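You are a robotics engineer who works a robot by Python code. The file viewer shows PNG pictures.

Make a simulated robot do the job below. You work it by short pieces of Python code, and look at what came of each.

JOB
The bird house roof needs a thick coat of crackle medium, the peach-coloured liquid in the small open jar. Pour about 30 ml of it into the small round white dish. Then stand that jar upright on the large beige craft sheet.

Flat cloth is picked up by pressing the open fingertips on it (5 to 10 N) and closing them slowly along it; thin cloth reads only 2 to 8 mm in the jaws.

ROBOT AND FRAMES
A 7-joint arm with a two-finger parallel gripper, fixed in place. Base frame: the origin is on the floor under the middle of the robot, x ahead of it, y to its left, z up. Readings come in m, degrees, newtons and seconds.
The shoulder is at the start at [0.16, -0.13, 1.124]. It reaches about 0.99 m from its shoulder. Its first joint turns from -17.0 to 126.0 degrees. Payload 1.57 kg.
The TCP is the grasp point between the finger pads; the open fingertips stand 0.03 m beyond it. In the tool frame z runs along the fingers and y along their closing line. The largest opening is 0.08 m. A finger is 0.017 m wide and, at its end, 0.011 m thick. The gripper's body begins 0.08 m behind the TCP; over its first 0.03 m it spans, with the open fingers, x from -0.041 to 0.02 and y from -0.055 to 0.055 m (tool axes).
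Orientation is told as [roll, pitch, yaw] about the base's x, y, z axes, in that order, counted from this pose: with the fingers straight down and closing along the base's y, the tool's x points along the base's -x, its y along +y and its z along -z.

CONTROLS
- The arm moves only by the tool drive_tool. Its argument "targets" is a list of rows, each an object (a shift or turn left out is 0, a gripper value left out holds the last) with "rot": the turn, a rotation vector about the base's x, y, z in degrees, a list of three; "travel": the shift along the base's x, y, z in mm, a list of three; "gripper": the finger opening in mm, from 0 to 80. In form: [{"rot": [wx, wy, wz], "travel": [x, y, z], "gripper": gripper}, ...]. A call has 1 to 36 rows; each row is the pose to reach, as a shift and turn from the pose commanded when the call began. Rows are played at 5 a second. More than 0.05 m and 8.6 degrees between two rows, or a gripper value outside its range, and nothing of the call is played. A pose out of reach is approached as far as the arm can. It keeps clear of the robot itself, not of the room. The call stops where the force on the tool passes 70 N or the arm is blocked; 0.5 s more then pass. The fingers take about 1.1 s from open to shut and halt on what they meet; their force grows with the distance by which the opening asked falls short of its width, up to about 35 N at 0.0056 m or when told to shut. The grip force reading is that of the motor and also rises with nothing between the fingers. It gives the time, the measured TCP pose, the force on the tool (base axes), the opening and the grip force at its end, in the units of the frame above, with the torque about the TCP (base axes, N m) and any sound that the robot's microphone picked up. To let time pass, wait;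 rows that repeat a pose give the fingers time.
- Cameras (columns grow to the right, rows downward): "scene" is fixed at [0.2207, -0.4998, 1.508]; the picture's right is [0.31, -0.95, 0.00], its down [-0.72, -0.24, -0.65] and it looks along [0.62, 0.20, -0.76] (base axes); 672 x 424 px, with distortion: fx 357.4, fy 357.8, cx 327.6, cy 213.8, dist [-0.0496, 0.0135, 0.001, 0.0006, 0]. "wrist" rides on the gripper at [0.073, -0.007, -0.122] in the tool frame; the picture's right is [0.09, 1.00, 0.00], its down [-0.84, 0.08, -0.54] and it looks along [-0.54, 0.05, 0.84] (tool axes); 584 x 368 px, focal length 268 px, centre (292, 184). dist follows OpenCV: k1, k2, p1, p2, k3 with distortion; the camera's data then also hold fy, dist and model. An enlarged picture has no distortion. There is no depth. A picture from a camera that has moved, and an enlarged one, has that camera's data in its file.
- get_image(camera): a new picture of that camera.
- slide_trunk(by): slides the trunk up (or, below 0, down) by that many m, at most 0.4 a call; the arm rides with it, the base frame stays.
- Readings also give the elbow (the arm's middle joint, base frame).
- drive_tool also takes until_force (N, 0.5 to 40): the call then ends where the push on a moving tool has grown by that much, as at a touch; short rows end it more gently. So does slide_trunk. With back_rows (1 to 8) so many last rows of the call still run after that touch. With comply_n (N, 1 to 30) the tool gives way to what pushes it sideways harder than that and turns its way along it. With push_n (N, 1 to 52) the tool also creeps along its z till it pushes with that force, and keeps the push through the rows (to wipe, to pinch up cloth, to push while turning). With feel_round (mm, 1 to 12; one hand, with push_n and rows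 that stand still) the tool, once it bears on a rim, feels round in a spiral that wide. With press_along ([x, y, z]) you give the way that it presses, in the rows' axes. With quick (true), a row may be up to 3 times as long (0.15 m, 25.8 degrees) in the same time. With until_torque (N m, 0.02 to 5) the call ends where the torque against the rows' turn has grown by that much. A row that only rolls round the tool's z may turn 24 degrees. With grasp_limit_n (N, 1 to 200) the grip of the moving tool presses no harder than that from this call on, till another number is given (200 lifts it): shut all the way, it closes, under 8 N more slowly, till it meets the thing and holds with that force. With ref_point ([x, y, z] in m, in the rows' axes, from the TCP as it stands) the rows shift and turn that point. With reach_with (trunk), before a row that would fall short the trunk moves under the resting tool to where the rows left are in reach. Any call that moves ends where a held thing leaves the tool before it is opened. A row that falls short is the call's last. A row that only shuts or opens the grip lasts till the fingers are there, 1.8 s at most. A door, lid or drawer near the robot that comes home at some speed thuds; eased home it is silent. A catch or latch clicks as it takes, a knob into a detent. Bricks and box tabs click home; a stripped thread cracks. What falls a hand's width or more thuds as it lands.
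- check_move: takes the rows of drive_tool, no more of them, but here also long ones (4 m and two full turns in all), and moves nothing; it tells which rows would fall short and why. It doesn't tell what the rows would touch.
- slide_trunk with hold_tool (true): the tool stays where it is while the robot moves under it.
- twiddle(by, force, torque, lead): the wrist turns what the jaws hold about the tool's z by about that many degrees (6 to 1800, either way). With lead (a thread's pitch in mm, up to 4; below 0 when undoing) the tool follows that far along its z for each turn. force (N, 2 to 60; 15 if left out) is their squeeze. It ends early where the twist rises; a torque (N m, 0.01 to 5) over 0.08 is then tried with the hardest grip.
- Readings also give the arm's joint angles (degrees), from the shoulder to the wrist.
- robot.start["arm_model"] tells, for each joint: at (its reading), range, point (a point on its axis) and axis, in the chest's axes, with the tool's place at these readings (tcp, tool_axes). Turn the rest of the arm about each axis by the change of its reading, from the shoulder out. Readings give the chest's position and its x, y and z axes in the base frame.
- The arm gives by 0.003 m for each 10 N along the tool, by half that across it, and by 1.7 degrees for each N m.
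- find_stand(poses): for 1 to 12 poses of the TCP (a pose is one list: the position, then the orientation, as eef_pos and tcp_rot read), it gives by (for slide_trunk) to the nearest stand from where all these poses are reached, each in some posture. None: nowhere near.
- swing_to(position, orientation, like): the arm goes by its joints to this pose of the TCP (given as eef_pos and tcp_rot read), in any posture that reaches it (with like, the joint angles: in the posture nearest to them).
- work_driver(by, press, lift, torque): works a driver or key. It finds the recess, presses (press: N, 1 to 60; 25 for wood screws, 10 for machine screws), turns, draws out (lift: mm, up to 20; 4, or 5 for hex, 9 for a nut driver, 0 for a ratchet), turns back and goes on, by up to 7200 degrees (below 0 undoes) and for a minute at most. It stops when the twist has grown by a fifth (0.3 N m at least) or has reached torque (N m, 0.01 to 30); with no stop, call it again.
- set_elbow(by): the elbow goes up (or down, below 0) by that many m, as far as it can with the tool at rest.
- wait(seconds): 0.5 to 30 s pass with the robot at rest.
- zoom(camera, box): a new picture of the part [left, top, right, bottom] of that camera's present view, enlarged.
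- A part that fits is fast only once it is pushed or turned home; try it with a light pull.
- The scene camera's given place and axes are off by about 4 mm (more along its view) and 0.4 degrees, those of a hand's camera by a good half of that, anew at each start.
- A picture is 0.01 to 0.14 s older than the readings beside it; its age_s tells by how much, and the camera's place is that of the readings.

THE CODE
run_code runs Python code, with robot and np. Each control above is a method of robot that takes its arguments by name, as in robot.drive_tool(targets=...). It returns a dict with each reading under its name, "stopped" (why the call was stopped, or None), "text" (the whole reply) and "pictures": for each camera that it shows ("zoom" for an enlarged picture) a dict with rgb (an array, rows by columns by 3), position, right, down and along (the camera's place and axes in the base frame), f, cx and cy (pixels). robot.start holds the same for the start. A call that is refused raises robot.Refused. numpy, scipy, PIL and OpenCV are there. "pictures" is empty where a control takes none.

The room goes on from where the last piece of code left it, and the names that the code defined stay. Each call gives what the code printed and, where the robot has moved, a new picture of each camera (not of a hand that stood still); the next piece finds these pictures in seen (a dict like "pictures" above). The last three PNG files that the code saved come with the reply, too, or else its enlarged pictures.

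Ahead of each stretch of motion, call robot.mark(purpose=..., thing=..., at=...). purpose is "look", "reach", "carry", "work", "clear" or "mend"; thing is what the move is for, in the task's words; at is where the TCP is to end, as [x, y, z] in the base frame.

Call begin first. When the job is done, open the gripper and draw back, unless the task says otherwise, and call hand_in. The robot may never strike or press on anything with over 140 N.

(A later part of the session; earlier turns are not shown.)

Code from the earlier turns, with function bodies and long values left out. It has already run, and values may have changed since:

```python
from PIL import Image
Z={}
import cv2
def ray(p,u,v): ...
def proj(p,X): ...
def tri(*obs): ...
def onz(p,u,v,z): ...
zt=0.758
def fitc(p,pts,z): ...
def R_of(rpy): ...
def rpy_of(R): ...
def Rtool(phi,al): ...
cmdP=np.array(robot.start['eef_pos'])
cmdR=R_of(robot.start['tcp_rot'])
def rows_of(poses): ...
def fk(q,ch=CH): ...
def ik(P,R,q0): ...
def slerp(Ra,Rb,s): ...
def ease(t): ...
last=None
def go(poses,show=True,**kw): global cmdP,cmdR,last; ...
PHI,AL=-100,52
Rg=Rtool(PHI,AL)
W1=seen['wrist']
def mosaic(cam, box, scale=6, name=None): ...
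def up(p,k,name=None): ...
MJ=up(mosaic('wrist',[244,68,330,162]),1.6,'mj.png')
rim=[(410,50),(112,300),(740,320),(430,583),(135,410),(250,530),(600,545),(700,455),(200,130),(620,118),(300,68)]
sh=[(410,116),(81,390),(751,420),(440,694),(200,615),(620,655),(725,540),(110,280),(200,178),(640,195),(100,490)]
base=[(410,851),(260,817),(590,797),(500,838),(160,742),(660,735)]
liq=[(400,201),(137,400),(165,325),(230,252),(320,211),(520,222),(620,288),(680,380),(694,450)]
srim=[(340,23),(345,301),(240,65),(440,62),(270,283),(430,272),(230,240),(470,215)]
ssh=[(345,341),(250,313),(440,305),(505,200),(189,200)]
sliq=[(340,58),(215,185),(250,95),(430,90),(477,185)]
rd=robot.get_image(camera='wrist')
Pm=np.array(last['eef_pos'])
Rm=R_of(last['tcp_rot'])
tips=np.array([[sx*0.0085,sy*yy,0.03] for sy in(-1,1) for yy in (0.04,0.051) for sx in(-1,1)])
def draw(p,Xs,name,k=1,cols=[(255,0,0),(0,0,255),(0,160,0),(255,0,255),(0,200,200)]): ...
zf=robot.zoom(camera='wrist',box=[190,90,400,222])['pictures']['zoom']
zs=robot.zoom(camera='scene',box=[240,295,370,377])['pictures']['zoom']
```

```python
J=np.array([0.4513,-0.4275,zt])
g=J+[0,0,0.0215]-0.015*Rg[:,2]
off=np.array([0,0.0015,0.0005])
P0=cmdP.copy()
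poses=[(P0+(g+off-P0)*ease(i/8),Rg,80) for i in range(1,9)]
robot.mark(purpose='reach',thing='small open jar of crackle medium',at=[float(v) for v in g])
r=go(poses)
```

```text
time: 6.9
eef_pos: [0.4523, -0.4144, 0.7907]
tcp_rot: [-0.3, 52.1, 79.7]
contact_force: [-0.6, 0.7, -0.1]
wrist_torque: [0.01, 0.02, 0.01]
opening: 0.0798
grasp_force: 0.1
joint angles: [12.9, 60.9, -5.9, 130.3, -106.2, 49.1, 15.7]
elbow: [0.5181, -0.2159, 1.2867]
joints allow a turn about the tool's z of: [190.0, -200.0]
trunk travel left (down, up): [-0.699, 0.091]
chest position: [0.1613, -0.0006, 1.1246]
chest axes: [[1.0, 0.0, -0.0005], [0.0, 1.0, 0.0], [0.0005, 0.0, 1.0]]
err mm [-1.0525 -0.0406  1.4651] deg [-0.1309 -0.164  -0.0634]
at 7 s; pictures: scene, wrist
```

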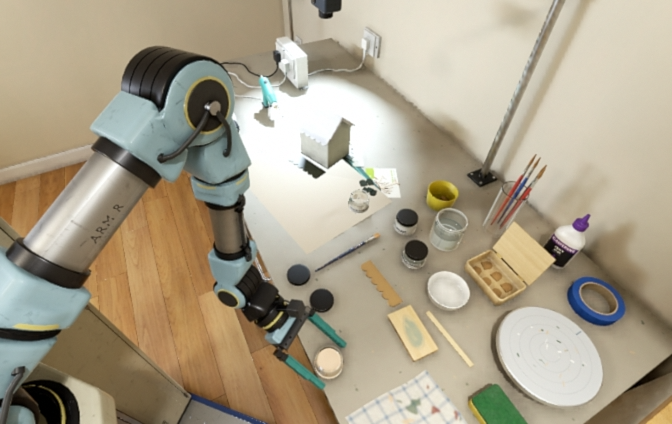

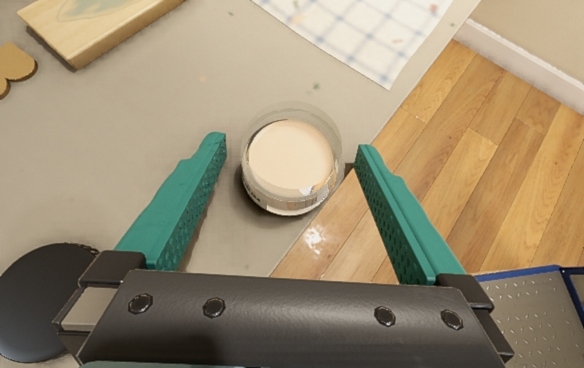

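```python
W2=seen['wrist']
Pm=np.array(last['eef_pos']);Rm=R_of(last['tcp_rot'])
print('cam in tool',Rm.T@(W2['position']-Pm))
def circ(c,r,n=48,R=np.eye(3)):
    t=np.linspace(0,2*np.pi,n,endpoint=False);return np.array(c)+(r*np.c_[np.cos(t),np.sin(t),0*t])@R.T
MJ2=up(robot.zoom(camera='wrist',box=[192,94,394,222])['pictures']['zoom'],2,'mj2.png')
c=np.array([0.4525,-0.429,0])
draw(MJ2,[circ(c+[0,0,.802],.0246),circ(c+[0,0,.790],.0283),circ(c+[0,0,.784],.0239),circ(c+[0,0,.761],.029),tips@Rm.T+Pm],'a.png')
up(robot.zoom(camera='scene',box=[260,310,390,392])['pictures']['zoom'],1.5,'b.png');
```

```text
cam in tool [ 0.0734 -0.0075 -0.1219]
at 7 s; pictures: mj2.png, a.png, b.png
```

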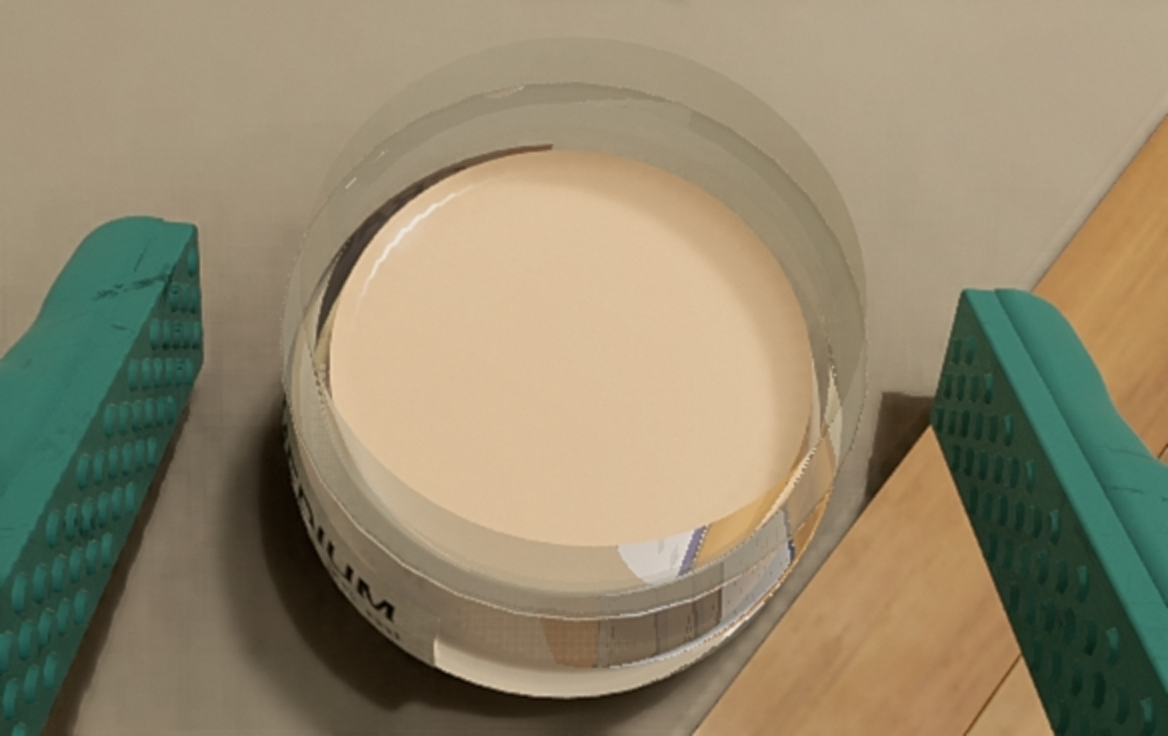

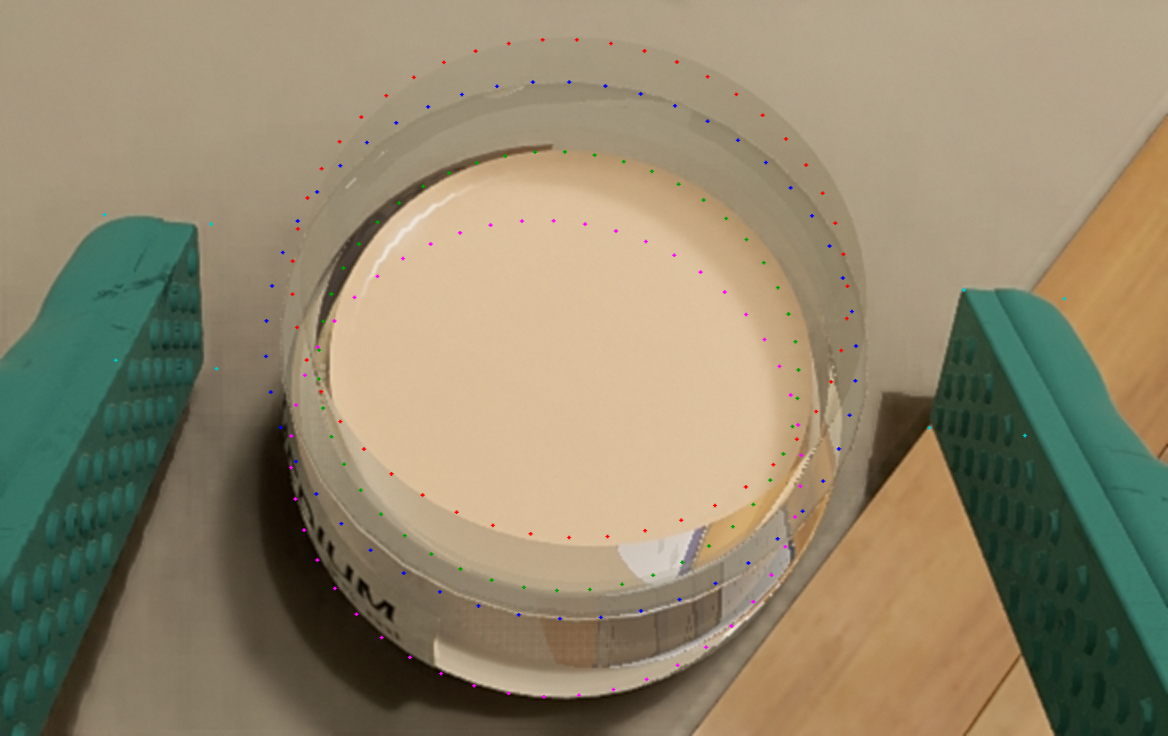

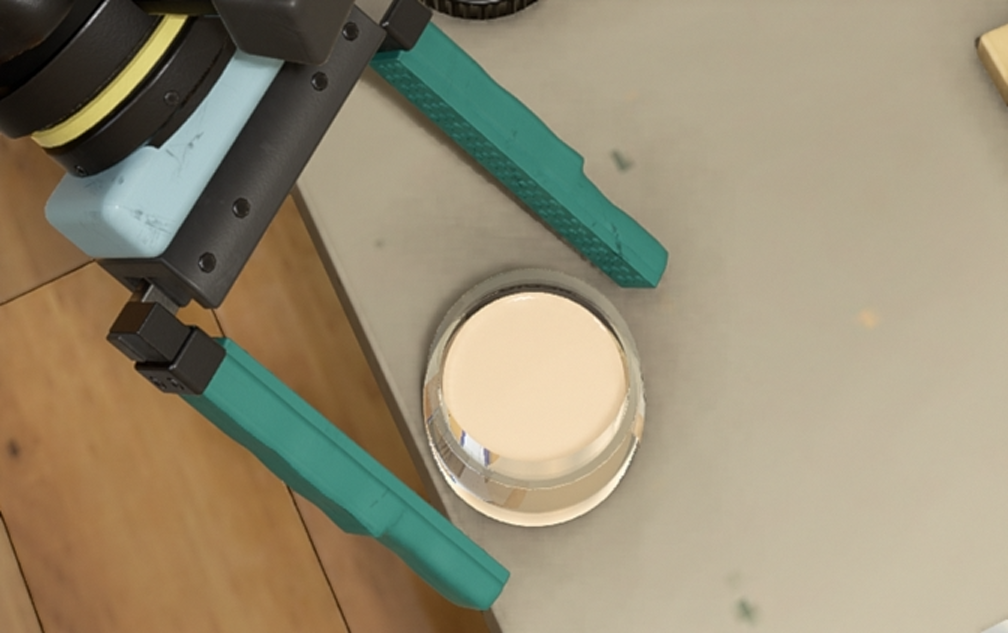

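```python
robot.mark(purpose='reach',thing='small open jar of crackle medium',at=[float(v) for v in cmdP])
r=go([(cmdP,cmdR,66),(cmdP,cmdR,0),(cmdP,cmdR,0)],grasp_limit_n=20)
MJ3=up(robot.zoom(camera='wrist',box=[192,94,394,222])['pictures']['zoom'],2,'mj3.png')
```

```text
time: 8.8
eef_pos: [0.4519, -0.4146, 0.7905]
tcp_rot: [0.1, 52.1, 80.0]
contact_force: [0.3, -0.5, 0.4]
mean force: [0.03, 0.09, 0.27]
wrist_torque: [0.02, 0.01, 0.0]
opening: 0.0547
grasp_force: 20.5
joint angles: [12.9, 61.0, -5.9, 130.3, -106.1, 49.0, 15.4]
elbow: [0.5181, -0.2159, 1.2867]
joints allow a turn about the tool's z of: [190.0, -200.0]
trunk travel left (down, up): [-0.699, 0.091]
chest position: [0.1613, -0.0007, 1.1245]
chest axes: [[1.0, 0.0, -0.0006], [0.0, 1.0, 0.0], [0.0006, 0.0, 1.0]]
err mm [-1.4525 -0.2406  1.2651] deg [-0.0878  0.0779 -0.0789]
at 9 s; pictures: scene, wrist, mj3.png
```

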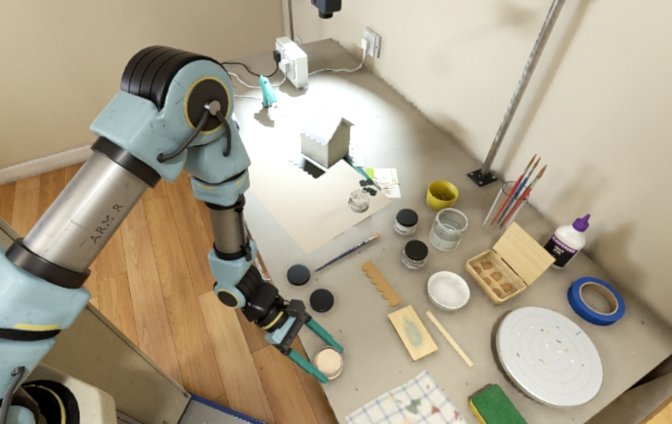

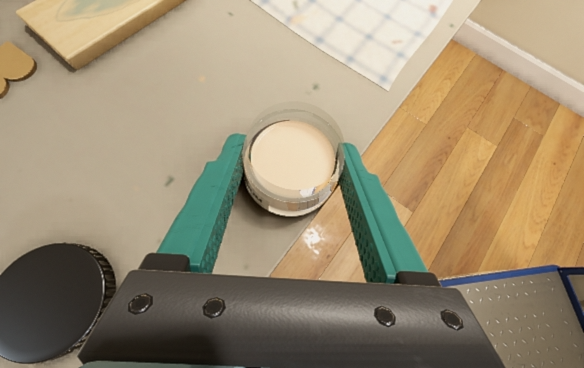

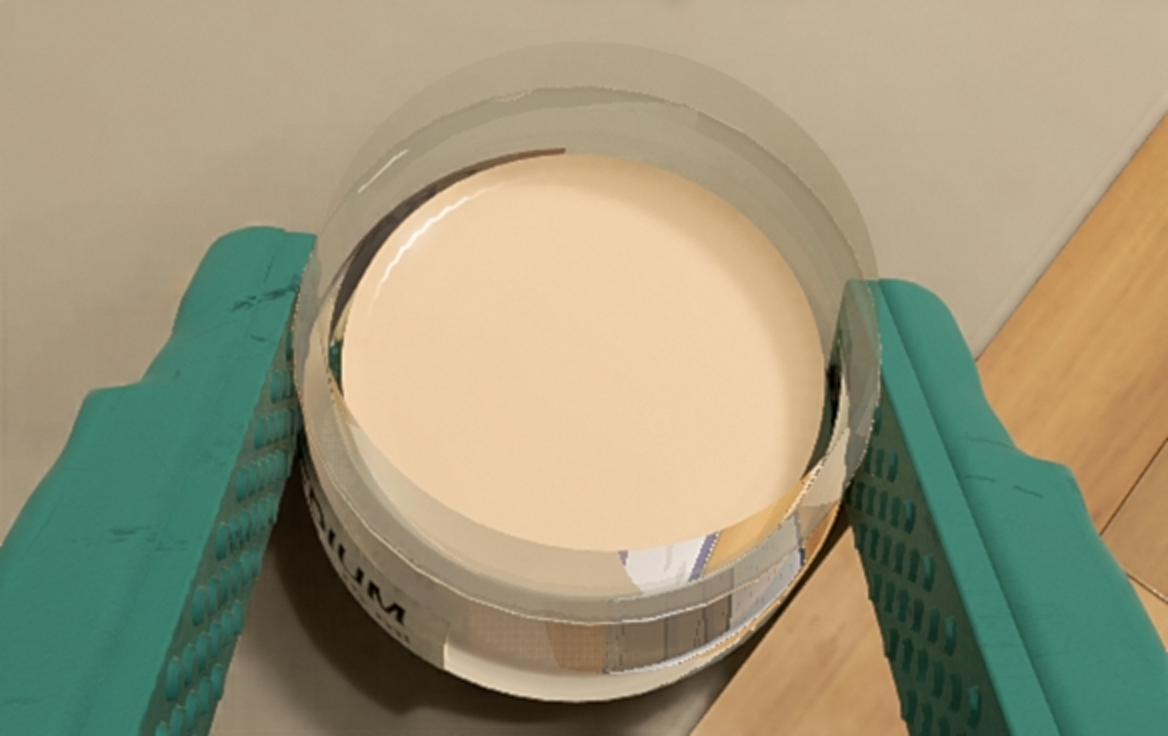

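```python
h=np.array([np.cos(np.radians(PHI)),np.sin(np.radians(PHI)),0]);ez=np.array([0,0,1.]);lat=np.cross(ez,h)
Pg=np.array([0.4519,-0.4146,0.7905]);W3=seen['wrist']
base_w=Pg+0.0145*h;base_w[2]=zt
base_t=Rg.T@(base_w-Pg);ax_t=Rg.T@ez;fw_t=Rg.T@h
HJ,RL=0.044,0.0248
lip_t=base_t+HJ*ax_t+RL*fw_t
D=np.array([0.689,-0.639,zt])
def pour_pose(th,ahead=0.0,clear=0.010):
    R=Rtool(PHI,AL-th);t=np.radians(th)
    drop=HJ*np.cos(t)+0.004*np.sin(t)
    lip=D+ahead*h+ez*(0.024+clear+drop)
    return lip-R@lip_t,R
P1,R1=pour_pose(0,ahead=-0.004,clear=0.018)
P0=cmdP.copy();c1=P0+[0,0,0.085];c2=P1+0.35*(P0-P1)*[1,1,0]+[0,0,0.03]
ss=np.linspace(0,1,400)[:,None]
def bez(P0,c1,c2,P1,N):
    B=(1-ss)**3*P0+3*ss*(1-ss)**2*c1+3*ss**2*(1-ss)*c2+ss**3*P1
    L=np.r_[0,np.cumsum(np.linalg.norm(np.diff(B,axis=0),axis=1))]
    u=ease(np.arange(1,N+1)/N)
    return np.array([np.interp(u*L[-1],L,B[:,k]) for k in range(3)]).T,u
B,u=bez(P0,c1,c2,P1,20)
print((B-P0).round(3))
robot.mark(purpose='carry',thing='small open jar of crackle medium',at=[float(v) for v in P1])
r=go([(b,Rg) for b in B])
```

```text
[[ 0.    -0.     0.002]
 [ 0.001 -0.     0.008]
 [ 0.003 -0.002  0.018]
 [ 0.008 -0.006  0.03 ]
 [ 0.018 -0.014  0.041]
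 [ 0.033 -0.024  0.051]
 [ 0.05  -0.037  0.058]
 [ 0.069 -0.051  0.062]
 [ 0.089 -0.067  0.065]
 [ 0.11  -0.083  0.066]
 [ 0.131 -0.098  0.065]
 [ 0.152 -0.114  0.063]
 [ 0.171 -0.128  0.061]
 [ 0.189 -0.141  0.058]
 [ 0.205 -0.153  0.054]
 [ 0.218 -0.163  0.051]
 [ 0.229 -0.171  0.048]
 [ 0.237 -0.177  0.045]
 [ 0.242 -0.181  0.044]
 [ 0.243 -0.182  0.043]]
time: 13.1
eef_pos: [0.6955, -0.5987, 0.8329]
tcp_rot: [0.1, 52.1, 80.0]
contact_force: [-1.2, 0.8, -1.2]
wrist_torque: [0.02, -0.02, 0.02]
opening: 0.0547
grasp_force: 20.5
joint angles: [25.5, 69.0, -3.4, 73.8, -73.1, 48.8, -49.0]
elbow: [0.5119, -0.3005, 1.2319]
joints allow a turn about the tool's z of: [300.0, -120.0]
trunk travel left (down, up): [-0.699, 0.091]
chest position: [0.1615, -0.0009, 1.1248]
chest axes: [[1.0, 0.0, -0.0007], [0.0, 1.0, 0.0003], [0.0007, -0.0003, 1.0]]
err mm [-1.019  -2.3422  0.4   ] deg [-0.0878  0.0779 -0.0789]
at 13 s; pictures: scene, wrist
```

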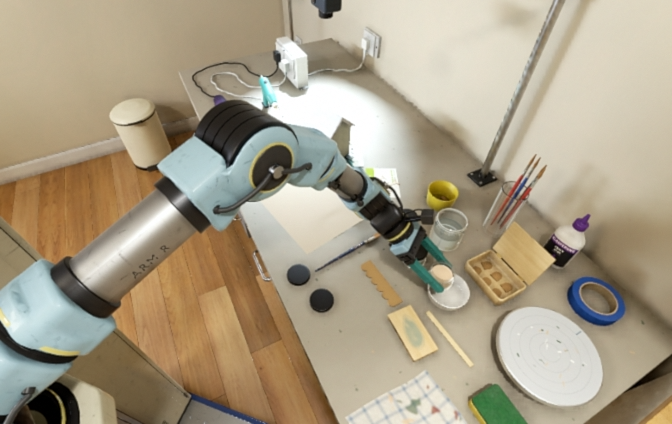

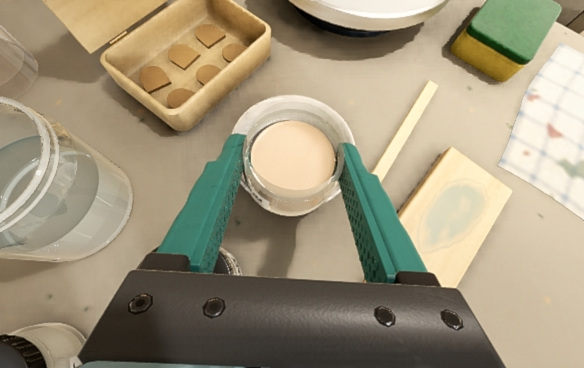

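```python
W4=seen['wrist']
Pm=np.array(last['eef_pos']);Rm=R_of(last['tcp_rot'])
print('cam in tool',Rm.T@(W4['position']-Pm))
MJ4=up(robot.zoom(camera='wrist',box=[184,88,402,226])['pictures']['zoom'],2)
draw(MJ4,[circ(D+[0,0,.024],.0468),[Pm+Rm@lip_t]],'a.png')
SD4=up(robot.zoom(camera='scene',box=[390,248,502,319])['pictures']['zoom'],1.5,'b.png')
def Vmax(th,R=0.0242,H=0.040):
    x=np.linspace(-R,R,2001);w=2*np.sqrt(np.maximum(R*R-x*x,0))
    return float(np.sum(w*np.clip(H-(R-x)*np.tan(np.radians(th)),0,None))*(x[1]-x[0])*1e6)
print([(t,round(Vmax(t),1)) for t in range(0,85,5)])
```

```text
cam in tool [ 0.0731 -0.008  -0.1213]
[(0, 73.6), (5, 69.7), (10, 65.7), (15, 61.7), (20, 57.4), (25, 52.8), (30, 47.9), (35, 42.4), (40, 36.2), (45, 29.8), (50, 24.0), (55, 19.0), (60, 14.7), (65, 10.9), (70, 7.7), (75, 5.0), (80, 2.7)]
at 13 s; pictures: a.png, b.png
```

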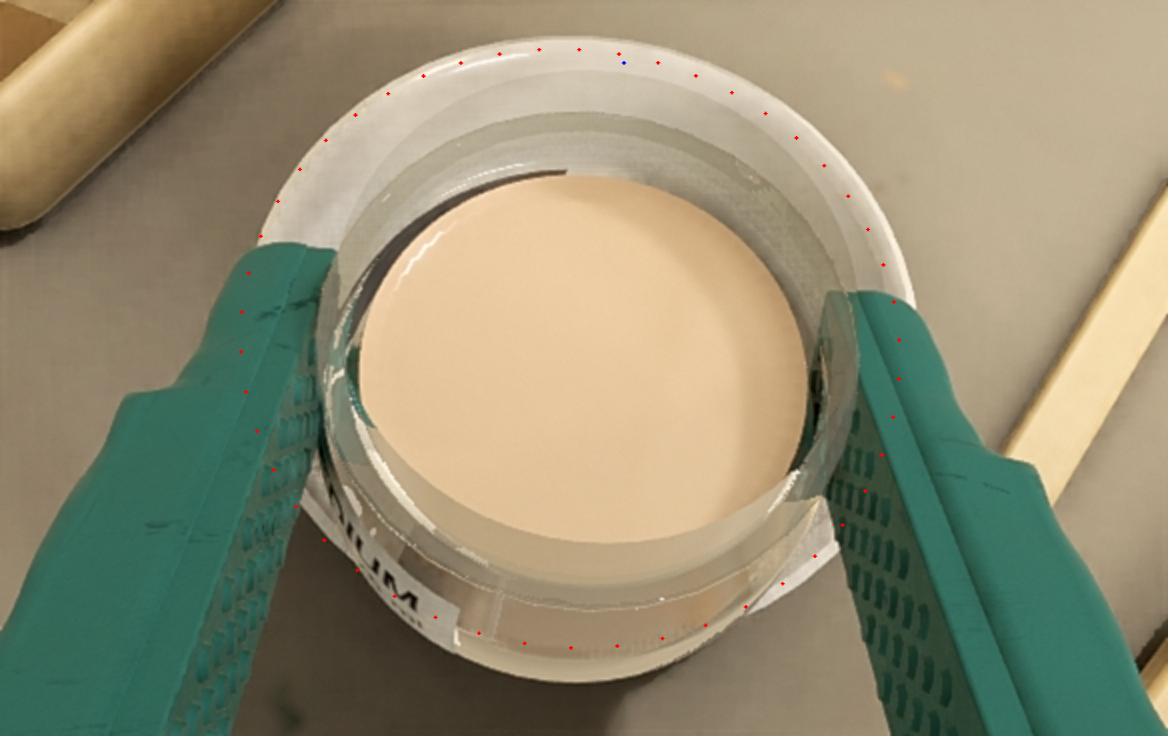

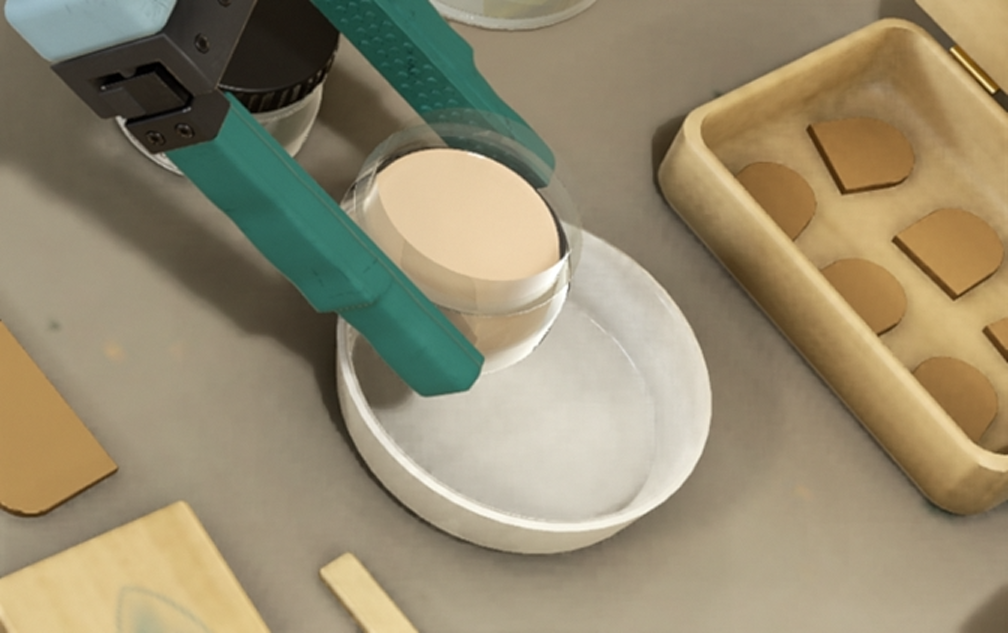

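```python
dr=[(570,36),(262,232),(300,160),(400,80),(700,58),(820,140),(890,235),(914,300),(836,556),(770,606),(305,512)]
for z in [.778,.782,.786]: print(z,fitc(MJ4,dr,z))
D=np.array([0.688,-0.639,zt])
ths=[1.5,5,10,15.5,20.5,25,28.5,31.5,34,36,37.7,39.3,40.9,42.5,44,45.5,47,48.5,50,51.2,52]
poses=[pour_pose(t,ahead=-0.004,clear=0.018-0.009*ease(t/30)) for t in ths]
print(robot.check_move(targets=rows_of(poses+[pour_pose(t,-0.004,0.009) for t in (58,64,70,76)]))['text'])
robot.mark(purpose='work',thing='pour crackle medium into the small round white dish',at=[float(v) for v in poses[-1][0]])
r=go(poses)
WA=up(robot.zoom(camera='wrist',box=[130,0,470,214])['pictures']['zoom'],2,'a.png')
SA=up(robot.zoom(camera='scene',box=[390,248,502,319])['pictures']['zoom'],1.5,'b.png')
```

```text
0.778 (array([ 0.6869, -0.6416,  0.0492]), np.float64(0.0005771491383259053))
0.782 (array([ 0.6874, -0.6396,  0.0482]), np.float64(0.0005648103009020869))
0.786 (array([ 0.6879, -0.6377,  0.0471]), np.float64(0.0005524714634252345))
would fall short: row 25 (row 25: the arm is stretched; short by 0.003 m and 4.0 degrees; no clear posture reaches the last pose from here; it does with the tool turned by [-5.0, -27.0, -12.0] degrees about the base axes; with reach_with the robot looks for a place from which the rows are in reach)
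time: 17.8
eef_pos: [0.6932, -0.6024, 0.844]
tcp_rot: [0.1, 0.0, 80.0]
contact_force: [1.5, -0.6, -0.3]
wrist_torque: [0.0, 0.05, 0.0]
opening: 0.0543
grasp_force: 19.8
joint angles: [54.8, 73.1, 32.9, 53.1, -36.0, 62.3, -105.4]
elbow: [0.4032, -0.4402, 1.2091]
joints allow a turn about the tool's z of: [310.0, -70.0]
trunk travel left (down, up): [-0.699, 0.091]
chest position: [0.1604, -0.0007, 1.1246]
chest axes: [[1.0, 0.0, -0.0006], [0.0, 1.0, 0.0005], [0.0006, -0.0005, 1.0]]
err mm [-1.2697 -0.0916 -1.1299] deg [ 0.0174  0.0985 -0.    ]
at 19 s; pictures: scene, wrist, a.png, b.png
```

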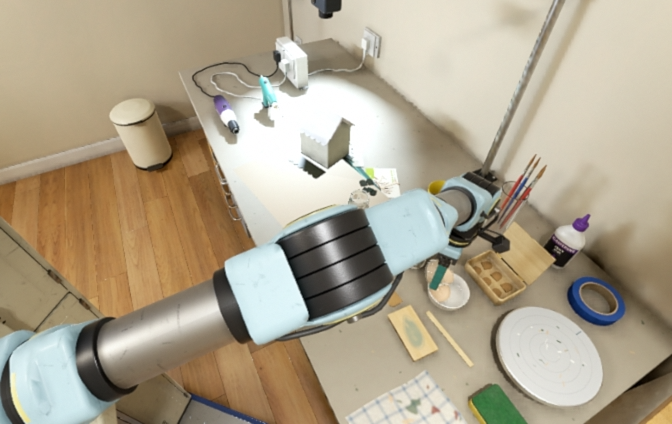

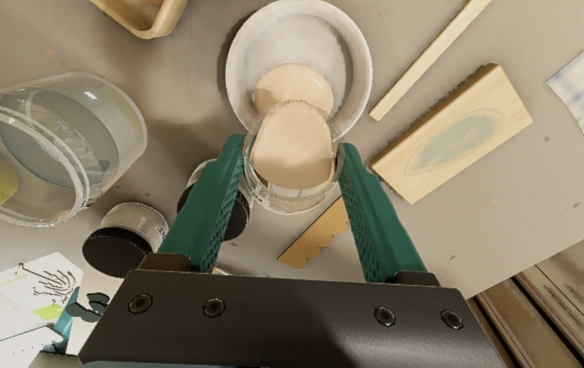

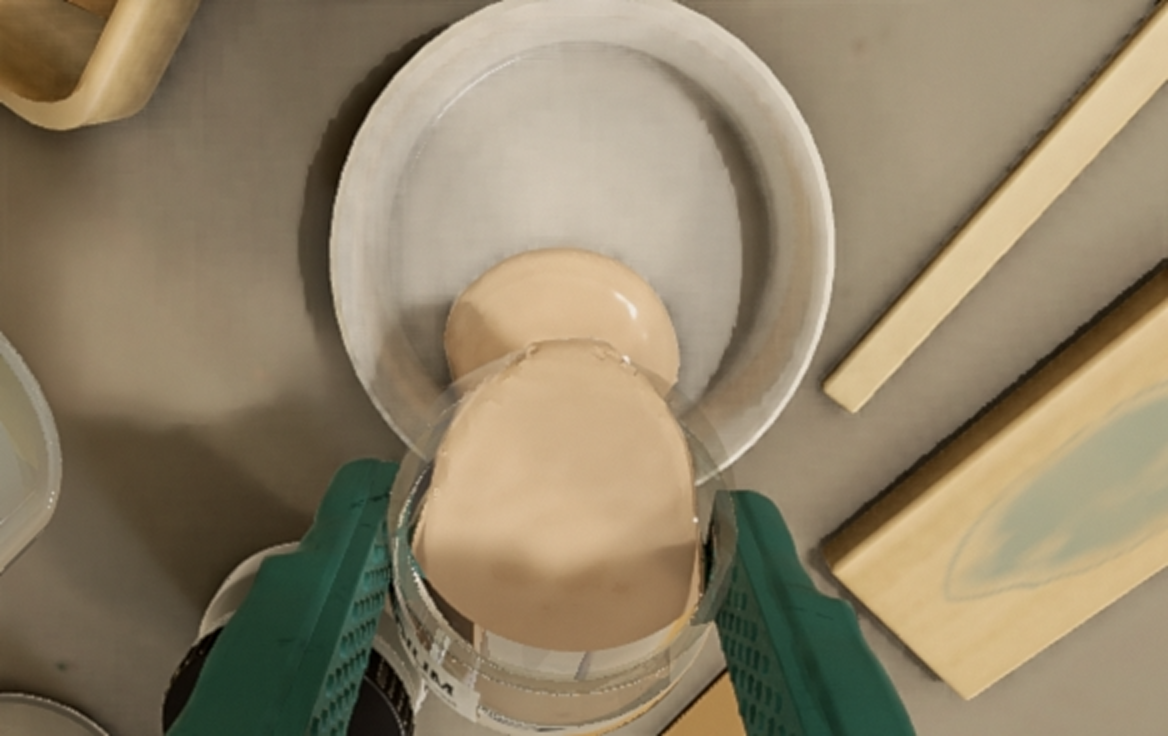

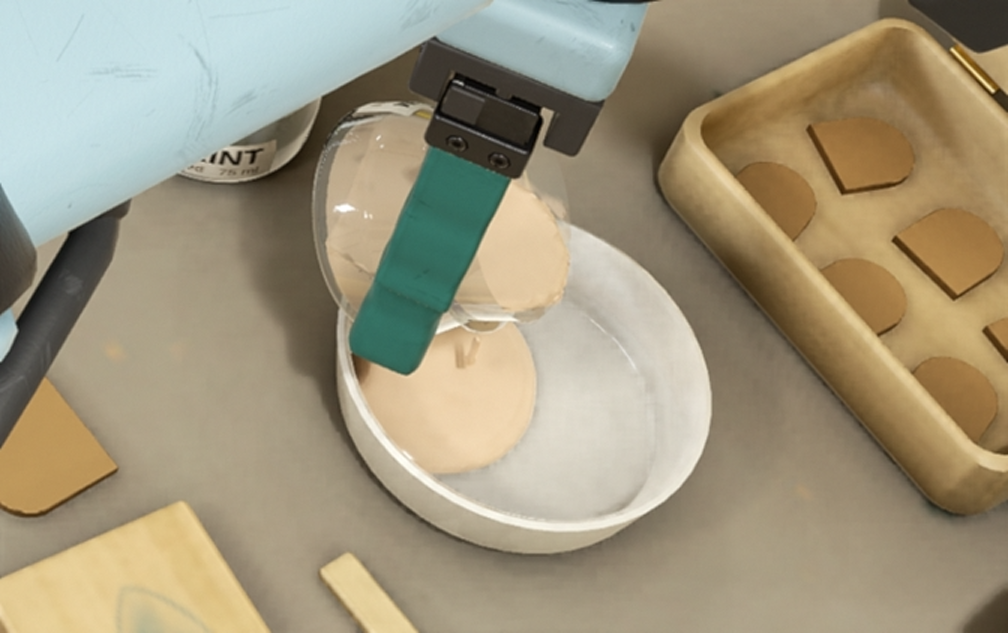

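```python
N=10
poses=[pour_pose(52+11*ease(i/N),ahead=-0.004+0.010*ease(i/6),clear=0.009) for i in range(1,N+1)]
robot.mark(purpose='work',thing='pour crackle medium into the small round white dish',at=[float(v) for v in poses[-1][0]])
r=go(poses)
r=robot.wait(seconds=2);print(r['text'])
WB=up(robot.zoom(camera='wrist',box=[130,0,470,214])['pictures']['zoom'],2,'a.png')
SB=up(robot.zoom(camera='scene',box=[390,248,502,319])['pictures']['zoom'],1.5,'b.png')
```

```text
time: 21.2
eef_pos: [0.6909, -0.6178, 0.8428]
tcp_rot: [0.0, -10.7, 80.0]
contact_force: [0.6, 0.9, -0.4]
wrist_torque: [0.02, -0.02, 0.01]
opening: 0.0543
grasp_force: 19.1
joint angles: [55.9, 80.8, 38.0, 36.7, -29.9, 74.7, -116.0]
elbow: [0.4053, -0.4481, 1.1562]
joints allow a turn about the tool's z of: [300.0, -60.0]
trunk travel left (down, up): [-0.699, 0.091]
chest position: [0.1603, -0.0008, 1.1246]
chest axes: [[1.0, 0.0, -0.0006], [0.0, 1.0, 0.0006], [0.0006, -0.0006, 1.0]]
err mm [-0.9356 -0.5528 -1.5353] deg [-0.2954  0.0521 -0.    ]
time: 23.4
eef_pos: [0.691, -0.6179, 0.843]
tcp_rot: [0.0, -10.7, 80.0]
contact_force: [0.5, 0.5, -0.5]
mean force: [0.06, 0.18, -0.49]
wrist_torque: [0.01, 0.02, 0.02]
opening: 0.0546
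grasp_force: 19.6
joint angles: [55.9, 80.8, 37.9, 36.8, -30.0, 74.6, -116.0]
elbow: [0.4052, -0.4475, 1.16]
trunk travel left (down, up): [-0.699, 0.091]
chest position: [0.1604, -0.0007, 1.1246]
chest axes: [[1.0, 0.0, -0.0006], [0.0, 1.0, 0.0006], [0.0006, -0.0006, 1.0]]
at 24 s; pictures: scene, wrist, a.png, b.png
```

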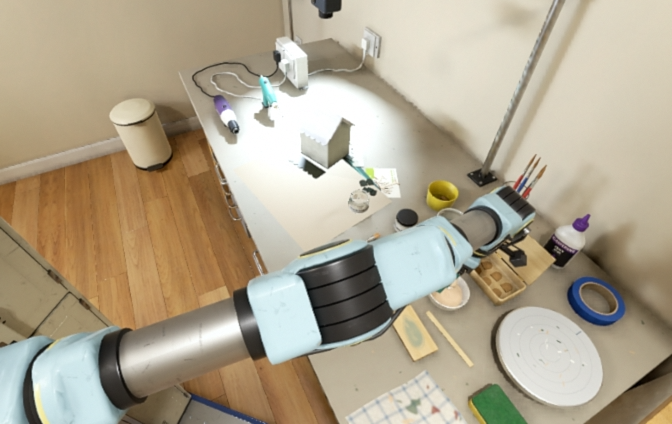

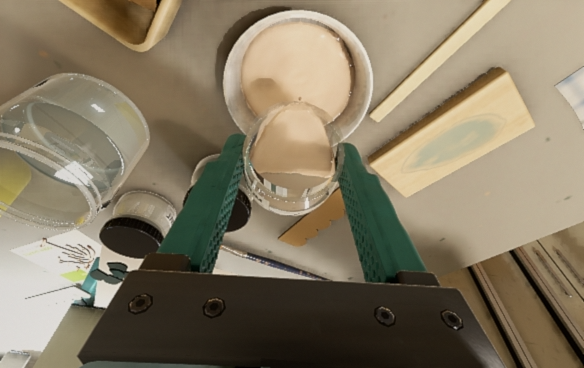

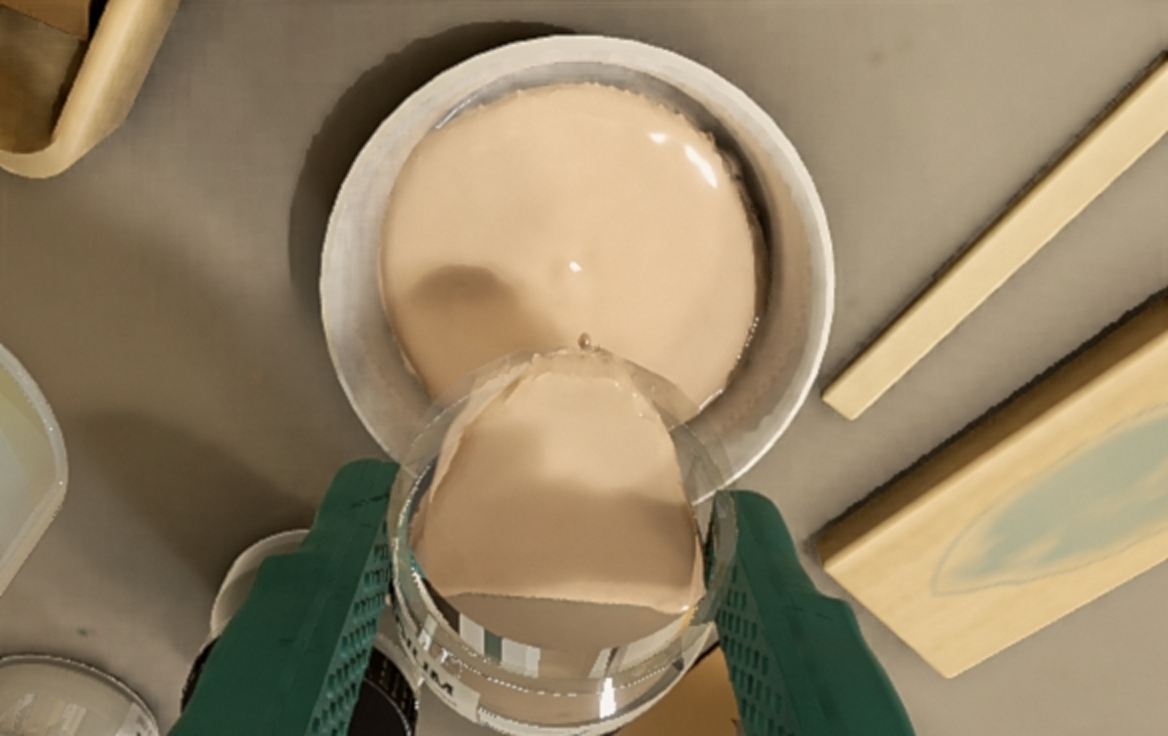

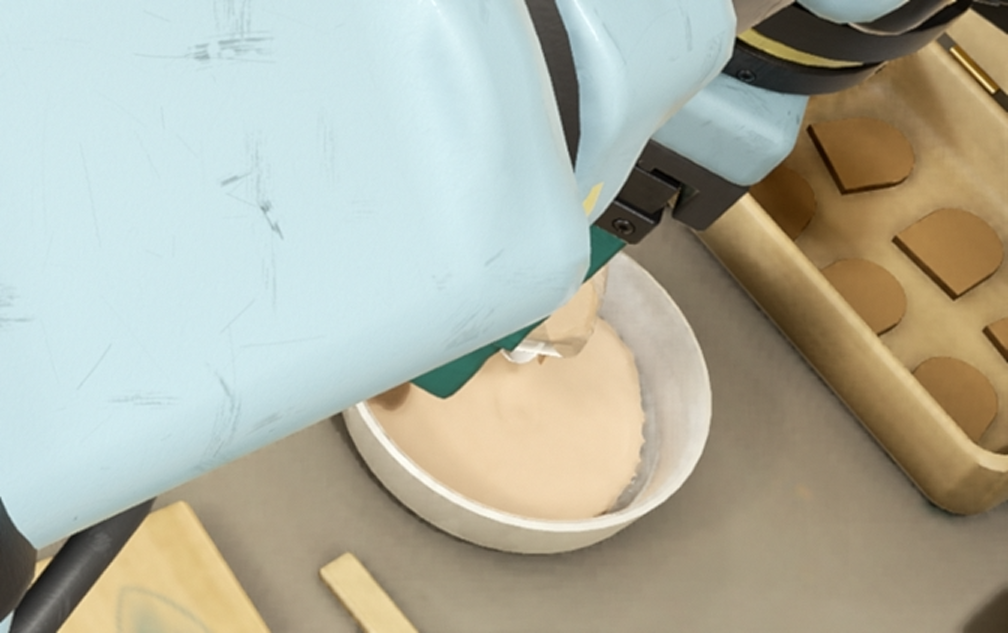

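```python
rim3=[(585,41),(600,551),(878,290),(350,410),(450,515),(750,515),(400,110),(780,110),(320,225)]
liq3=[(580,153),(342,360),(375,265),(450,188),(700,187),(780,260),(823,370)]
base3=[(580,702),(445,670),(720,665),(800,595),(380,620)]
for n,pts,zs in [('rim',rim3,[.8,.802,.804]),('liq',liq3,[.78,.782,.784,.786]),('base',base3,[.758,.76,.762])]:
    for z in zs: print(n,z,fitc(MJ3,pts,z))
def as3(p):
    o=dict(p);o.update({k:MJ3[k] for k in('position','right','down','along')});return o
cj=fitc(MJ3,rim3,.802)[0]
for hb in (.002,.004,.006):
    print(hb,[((onz(as3(WB),u,v,zt+hb)[:2]-cj[:2])@np.c_[h[:2],lat[:2]]*1000).round(1) for u,v in[(450,594),(560,598),(670,611)]])
WC=up(robot.zoom(camera='wrist',box=[192,94,394,222])['pictures']['zoom'],2,'a.png')
WD=up(robot.zoom(camera='wrist',box=[180,0,416,148])['pictures']['zoom'],2,'b.png')
draw(as3(WC),[circ([*cj[:2],.802],cj[2]),circ([*cj[:2],.762],.024),circ([*cj[:2],.784],.024)],'c.png')
```

```text
rim 0.8 (array([ 0.4483, -0.4298,  0.0255]), np.float64(0.000390350861019826))
rim 0.802 (array([ 0.4486, -0.4288,  0.025 ]), np.float64(0.000384024266851888))
rim 0.804 (array([ 0.4489, -0.4278,  0.0246]), np.float64(0.0003776976727071536))
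liq 0.78 (array([ 0.4478, -0.431 ,  0.0245]), np.float64(0.00031172363156334315))
liq 0.782 (array([ 0.4481, -0.4301,  0.0242]), np.float64(0.00030737602151863913))
liq 0.784 (array([ 0.4484, -0.4292,  0.0238]), np.float64(0.0003030284114405521))
liq 0.786 (array([ 0.4486, -0.4283,  0.0235]), np.float64(0.0002986808013592454))
base 0.758 (array([ 0.447 , -0.4319,  0.0315]), np.float64(0.00014906700736993378))
base 0.76 (array([ 0.4472, -0.4311,  0.0311]), np.float64(0.00014726450430087648))
base 0.762 (array([ 0.4475, -0.4303,  0.0307]), np.float64(0.00014546200119658695))
0.002 [array([-1.4, 19. ]), array([-0.5, -1.9]), array([ -1.4, -23.1])]
0.004 [array([-2.2, 18.9]), array([-1.3, -1.8]), array([ -2.1, -22.7])]
0.006 [array([-3. , 18.7]), array([-2.1, -1.6]), array([ -2.9, -22.4])]
at 28 s; pictures: a.png, b.png, c.png
```

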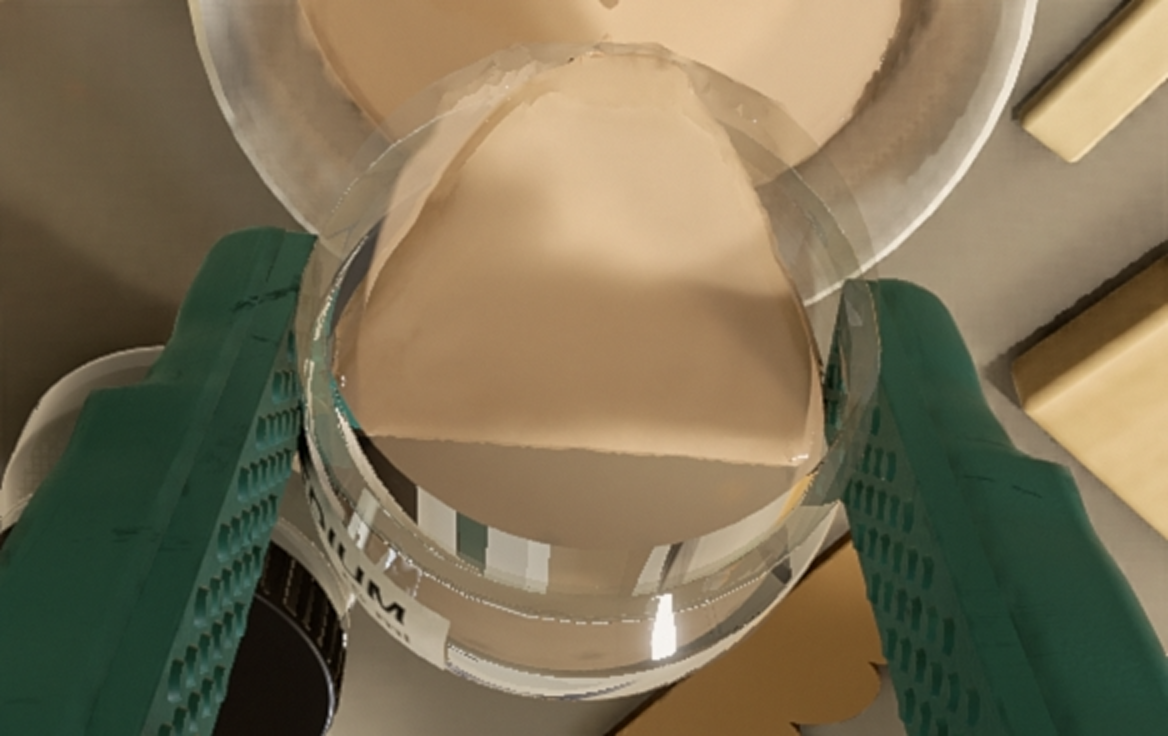

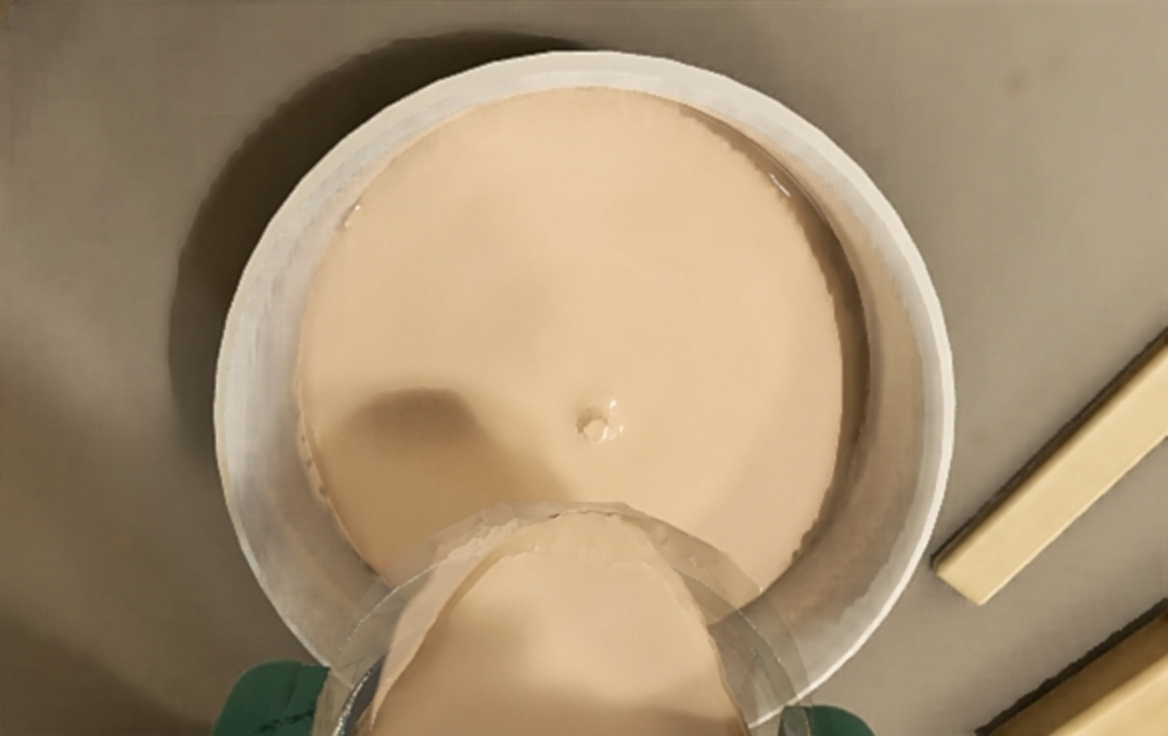

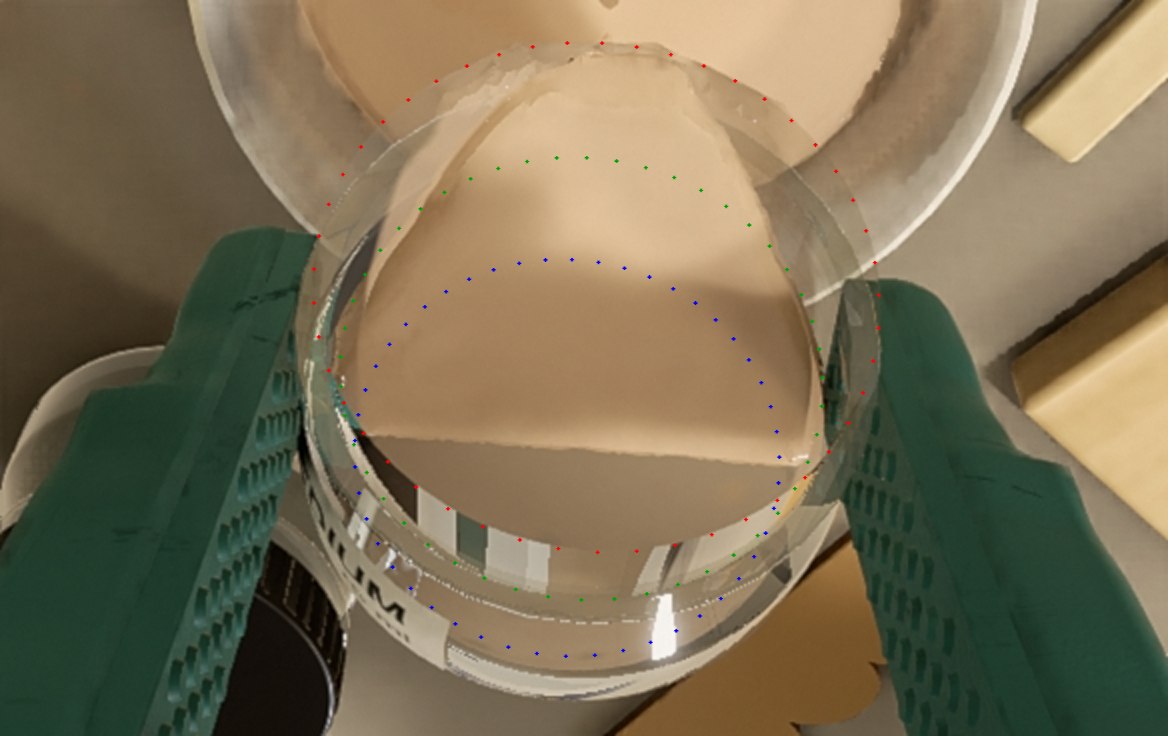

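```python
SC=robot.zoom(camera='scene',box=[410,266,486,314])['pictures']['zoom']
WE=up(robot.zoom(camera='wrist',box=[180,0,416,148])['pictures']['zoom'],2,'b.png')
E0=up(Z['dishb'],1.7,'e0.png');E1=up(SC,1.7,'e1.png')
wr=[(590,50),(215,415),(954,400),(300,187),(440,78),(760,86),(880,195),(935,545),(850,665),(770,718),(260,590),(325,665)]
wl=[(590,87),(297,390),(868,400),(350,205),(450,118),(720,115),(820,225),(850,480),(800,560),(760,597),(385,585),(330,510)]
for z in (.78,.782,.784,.786,.788):print('rim',z,fitc(WD,wr,z))
for z in (.762,.764,.766,.768,.77):print('liq',z,fitc(WD,wl,z))
```

```text
rim 0.78 (array([ 0.6872, -0.6318,  0.0493]), np.float64(0.0006949100229649771))
rim 0.782 (array([ 0.6871, -0.6327,  0.0487]), np.float64(0.000686749012770424))
rim 0.784 (array([ 0.6871, -0.6337,  0.0481]), np.float64(0.00067858800253804))
rim 0.786 (array([ 0.687 , -0.6346,  0.0476]), np.float64(0.0006704269922263723))
rim 0.788 (array([ 0.6869, -0.6356,  0.047 ]), np.float64(0.0006622659819454715))
liq 0.762 (array([ 0.6877, -0.6328,  0.0411]), np.float64(0.0009305049099419191))
liq 0.764 (array([ 0.6876, -0.6336,  0.0407]), np.float64(0.0009206216928707711))
liq 0.766 (array([ 0.6875, -0.6345,  0.0402]), np.float64(0.0009107384758136744))
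liq 0.768 (array([ 0.6875, -0.6353,  0.0398]), np.float64(0.0009008552587583471))
liq 0.77 (array([ 0.6874, -0.6362,  0.0394]), np.float64(0.0008909720416927364))
at 32 s; pictures: b.png, e0.png, e1.png
```

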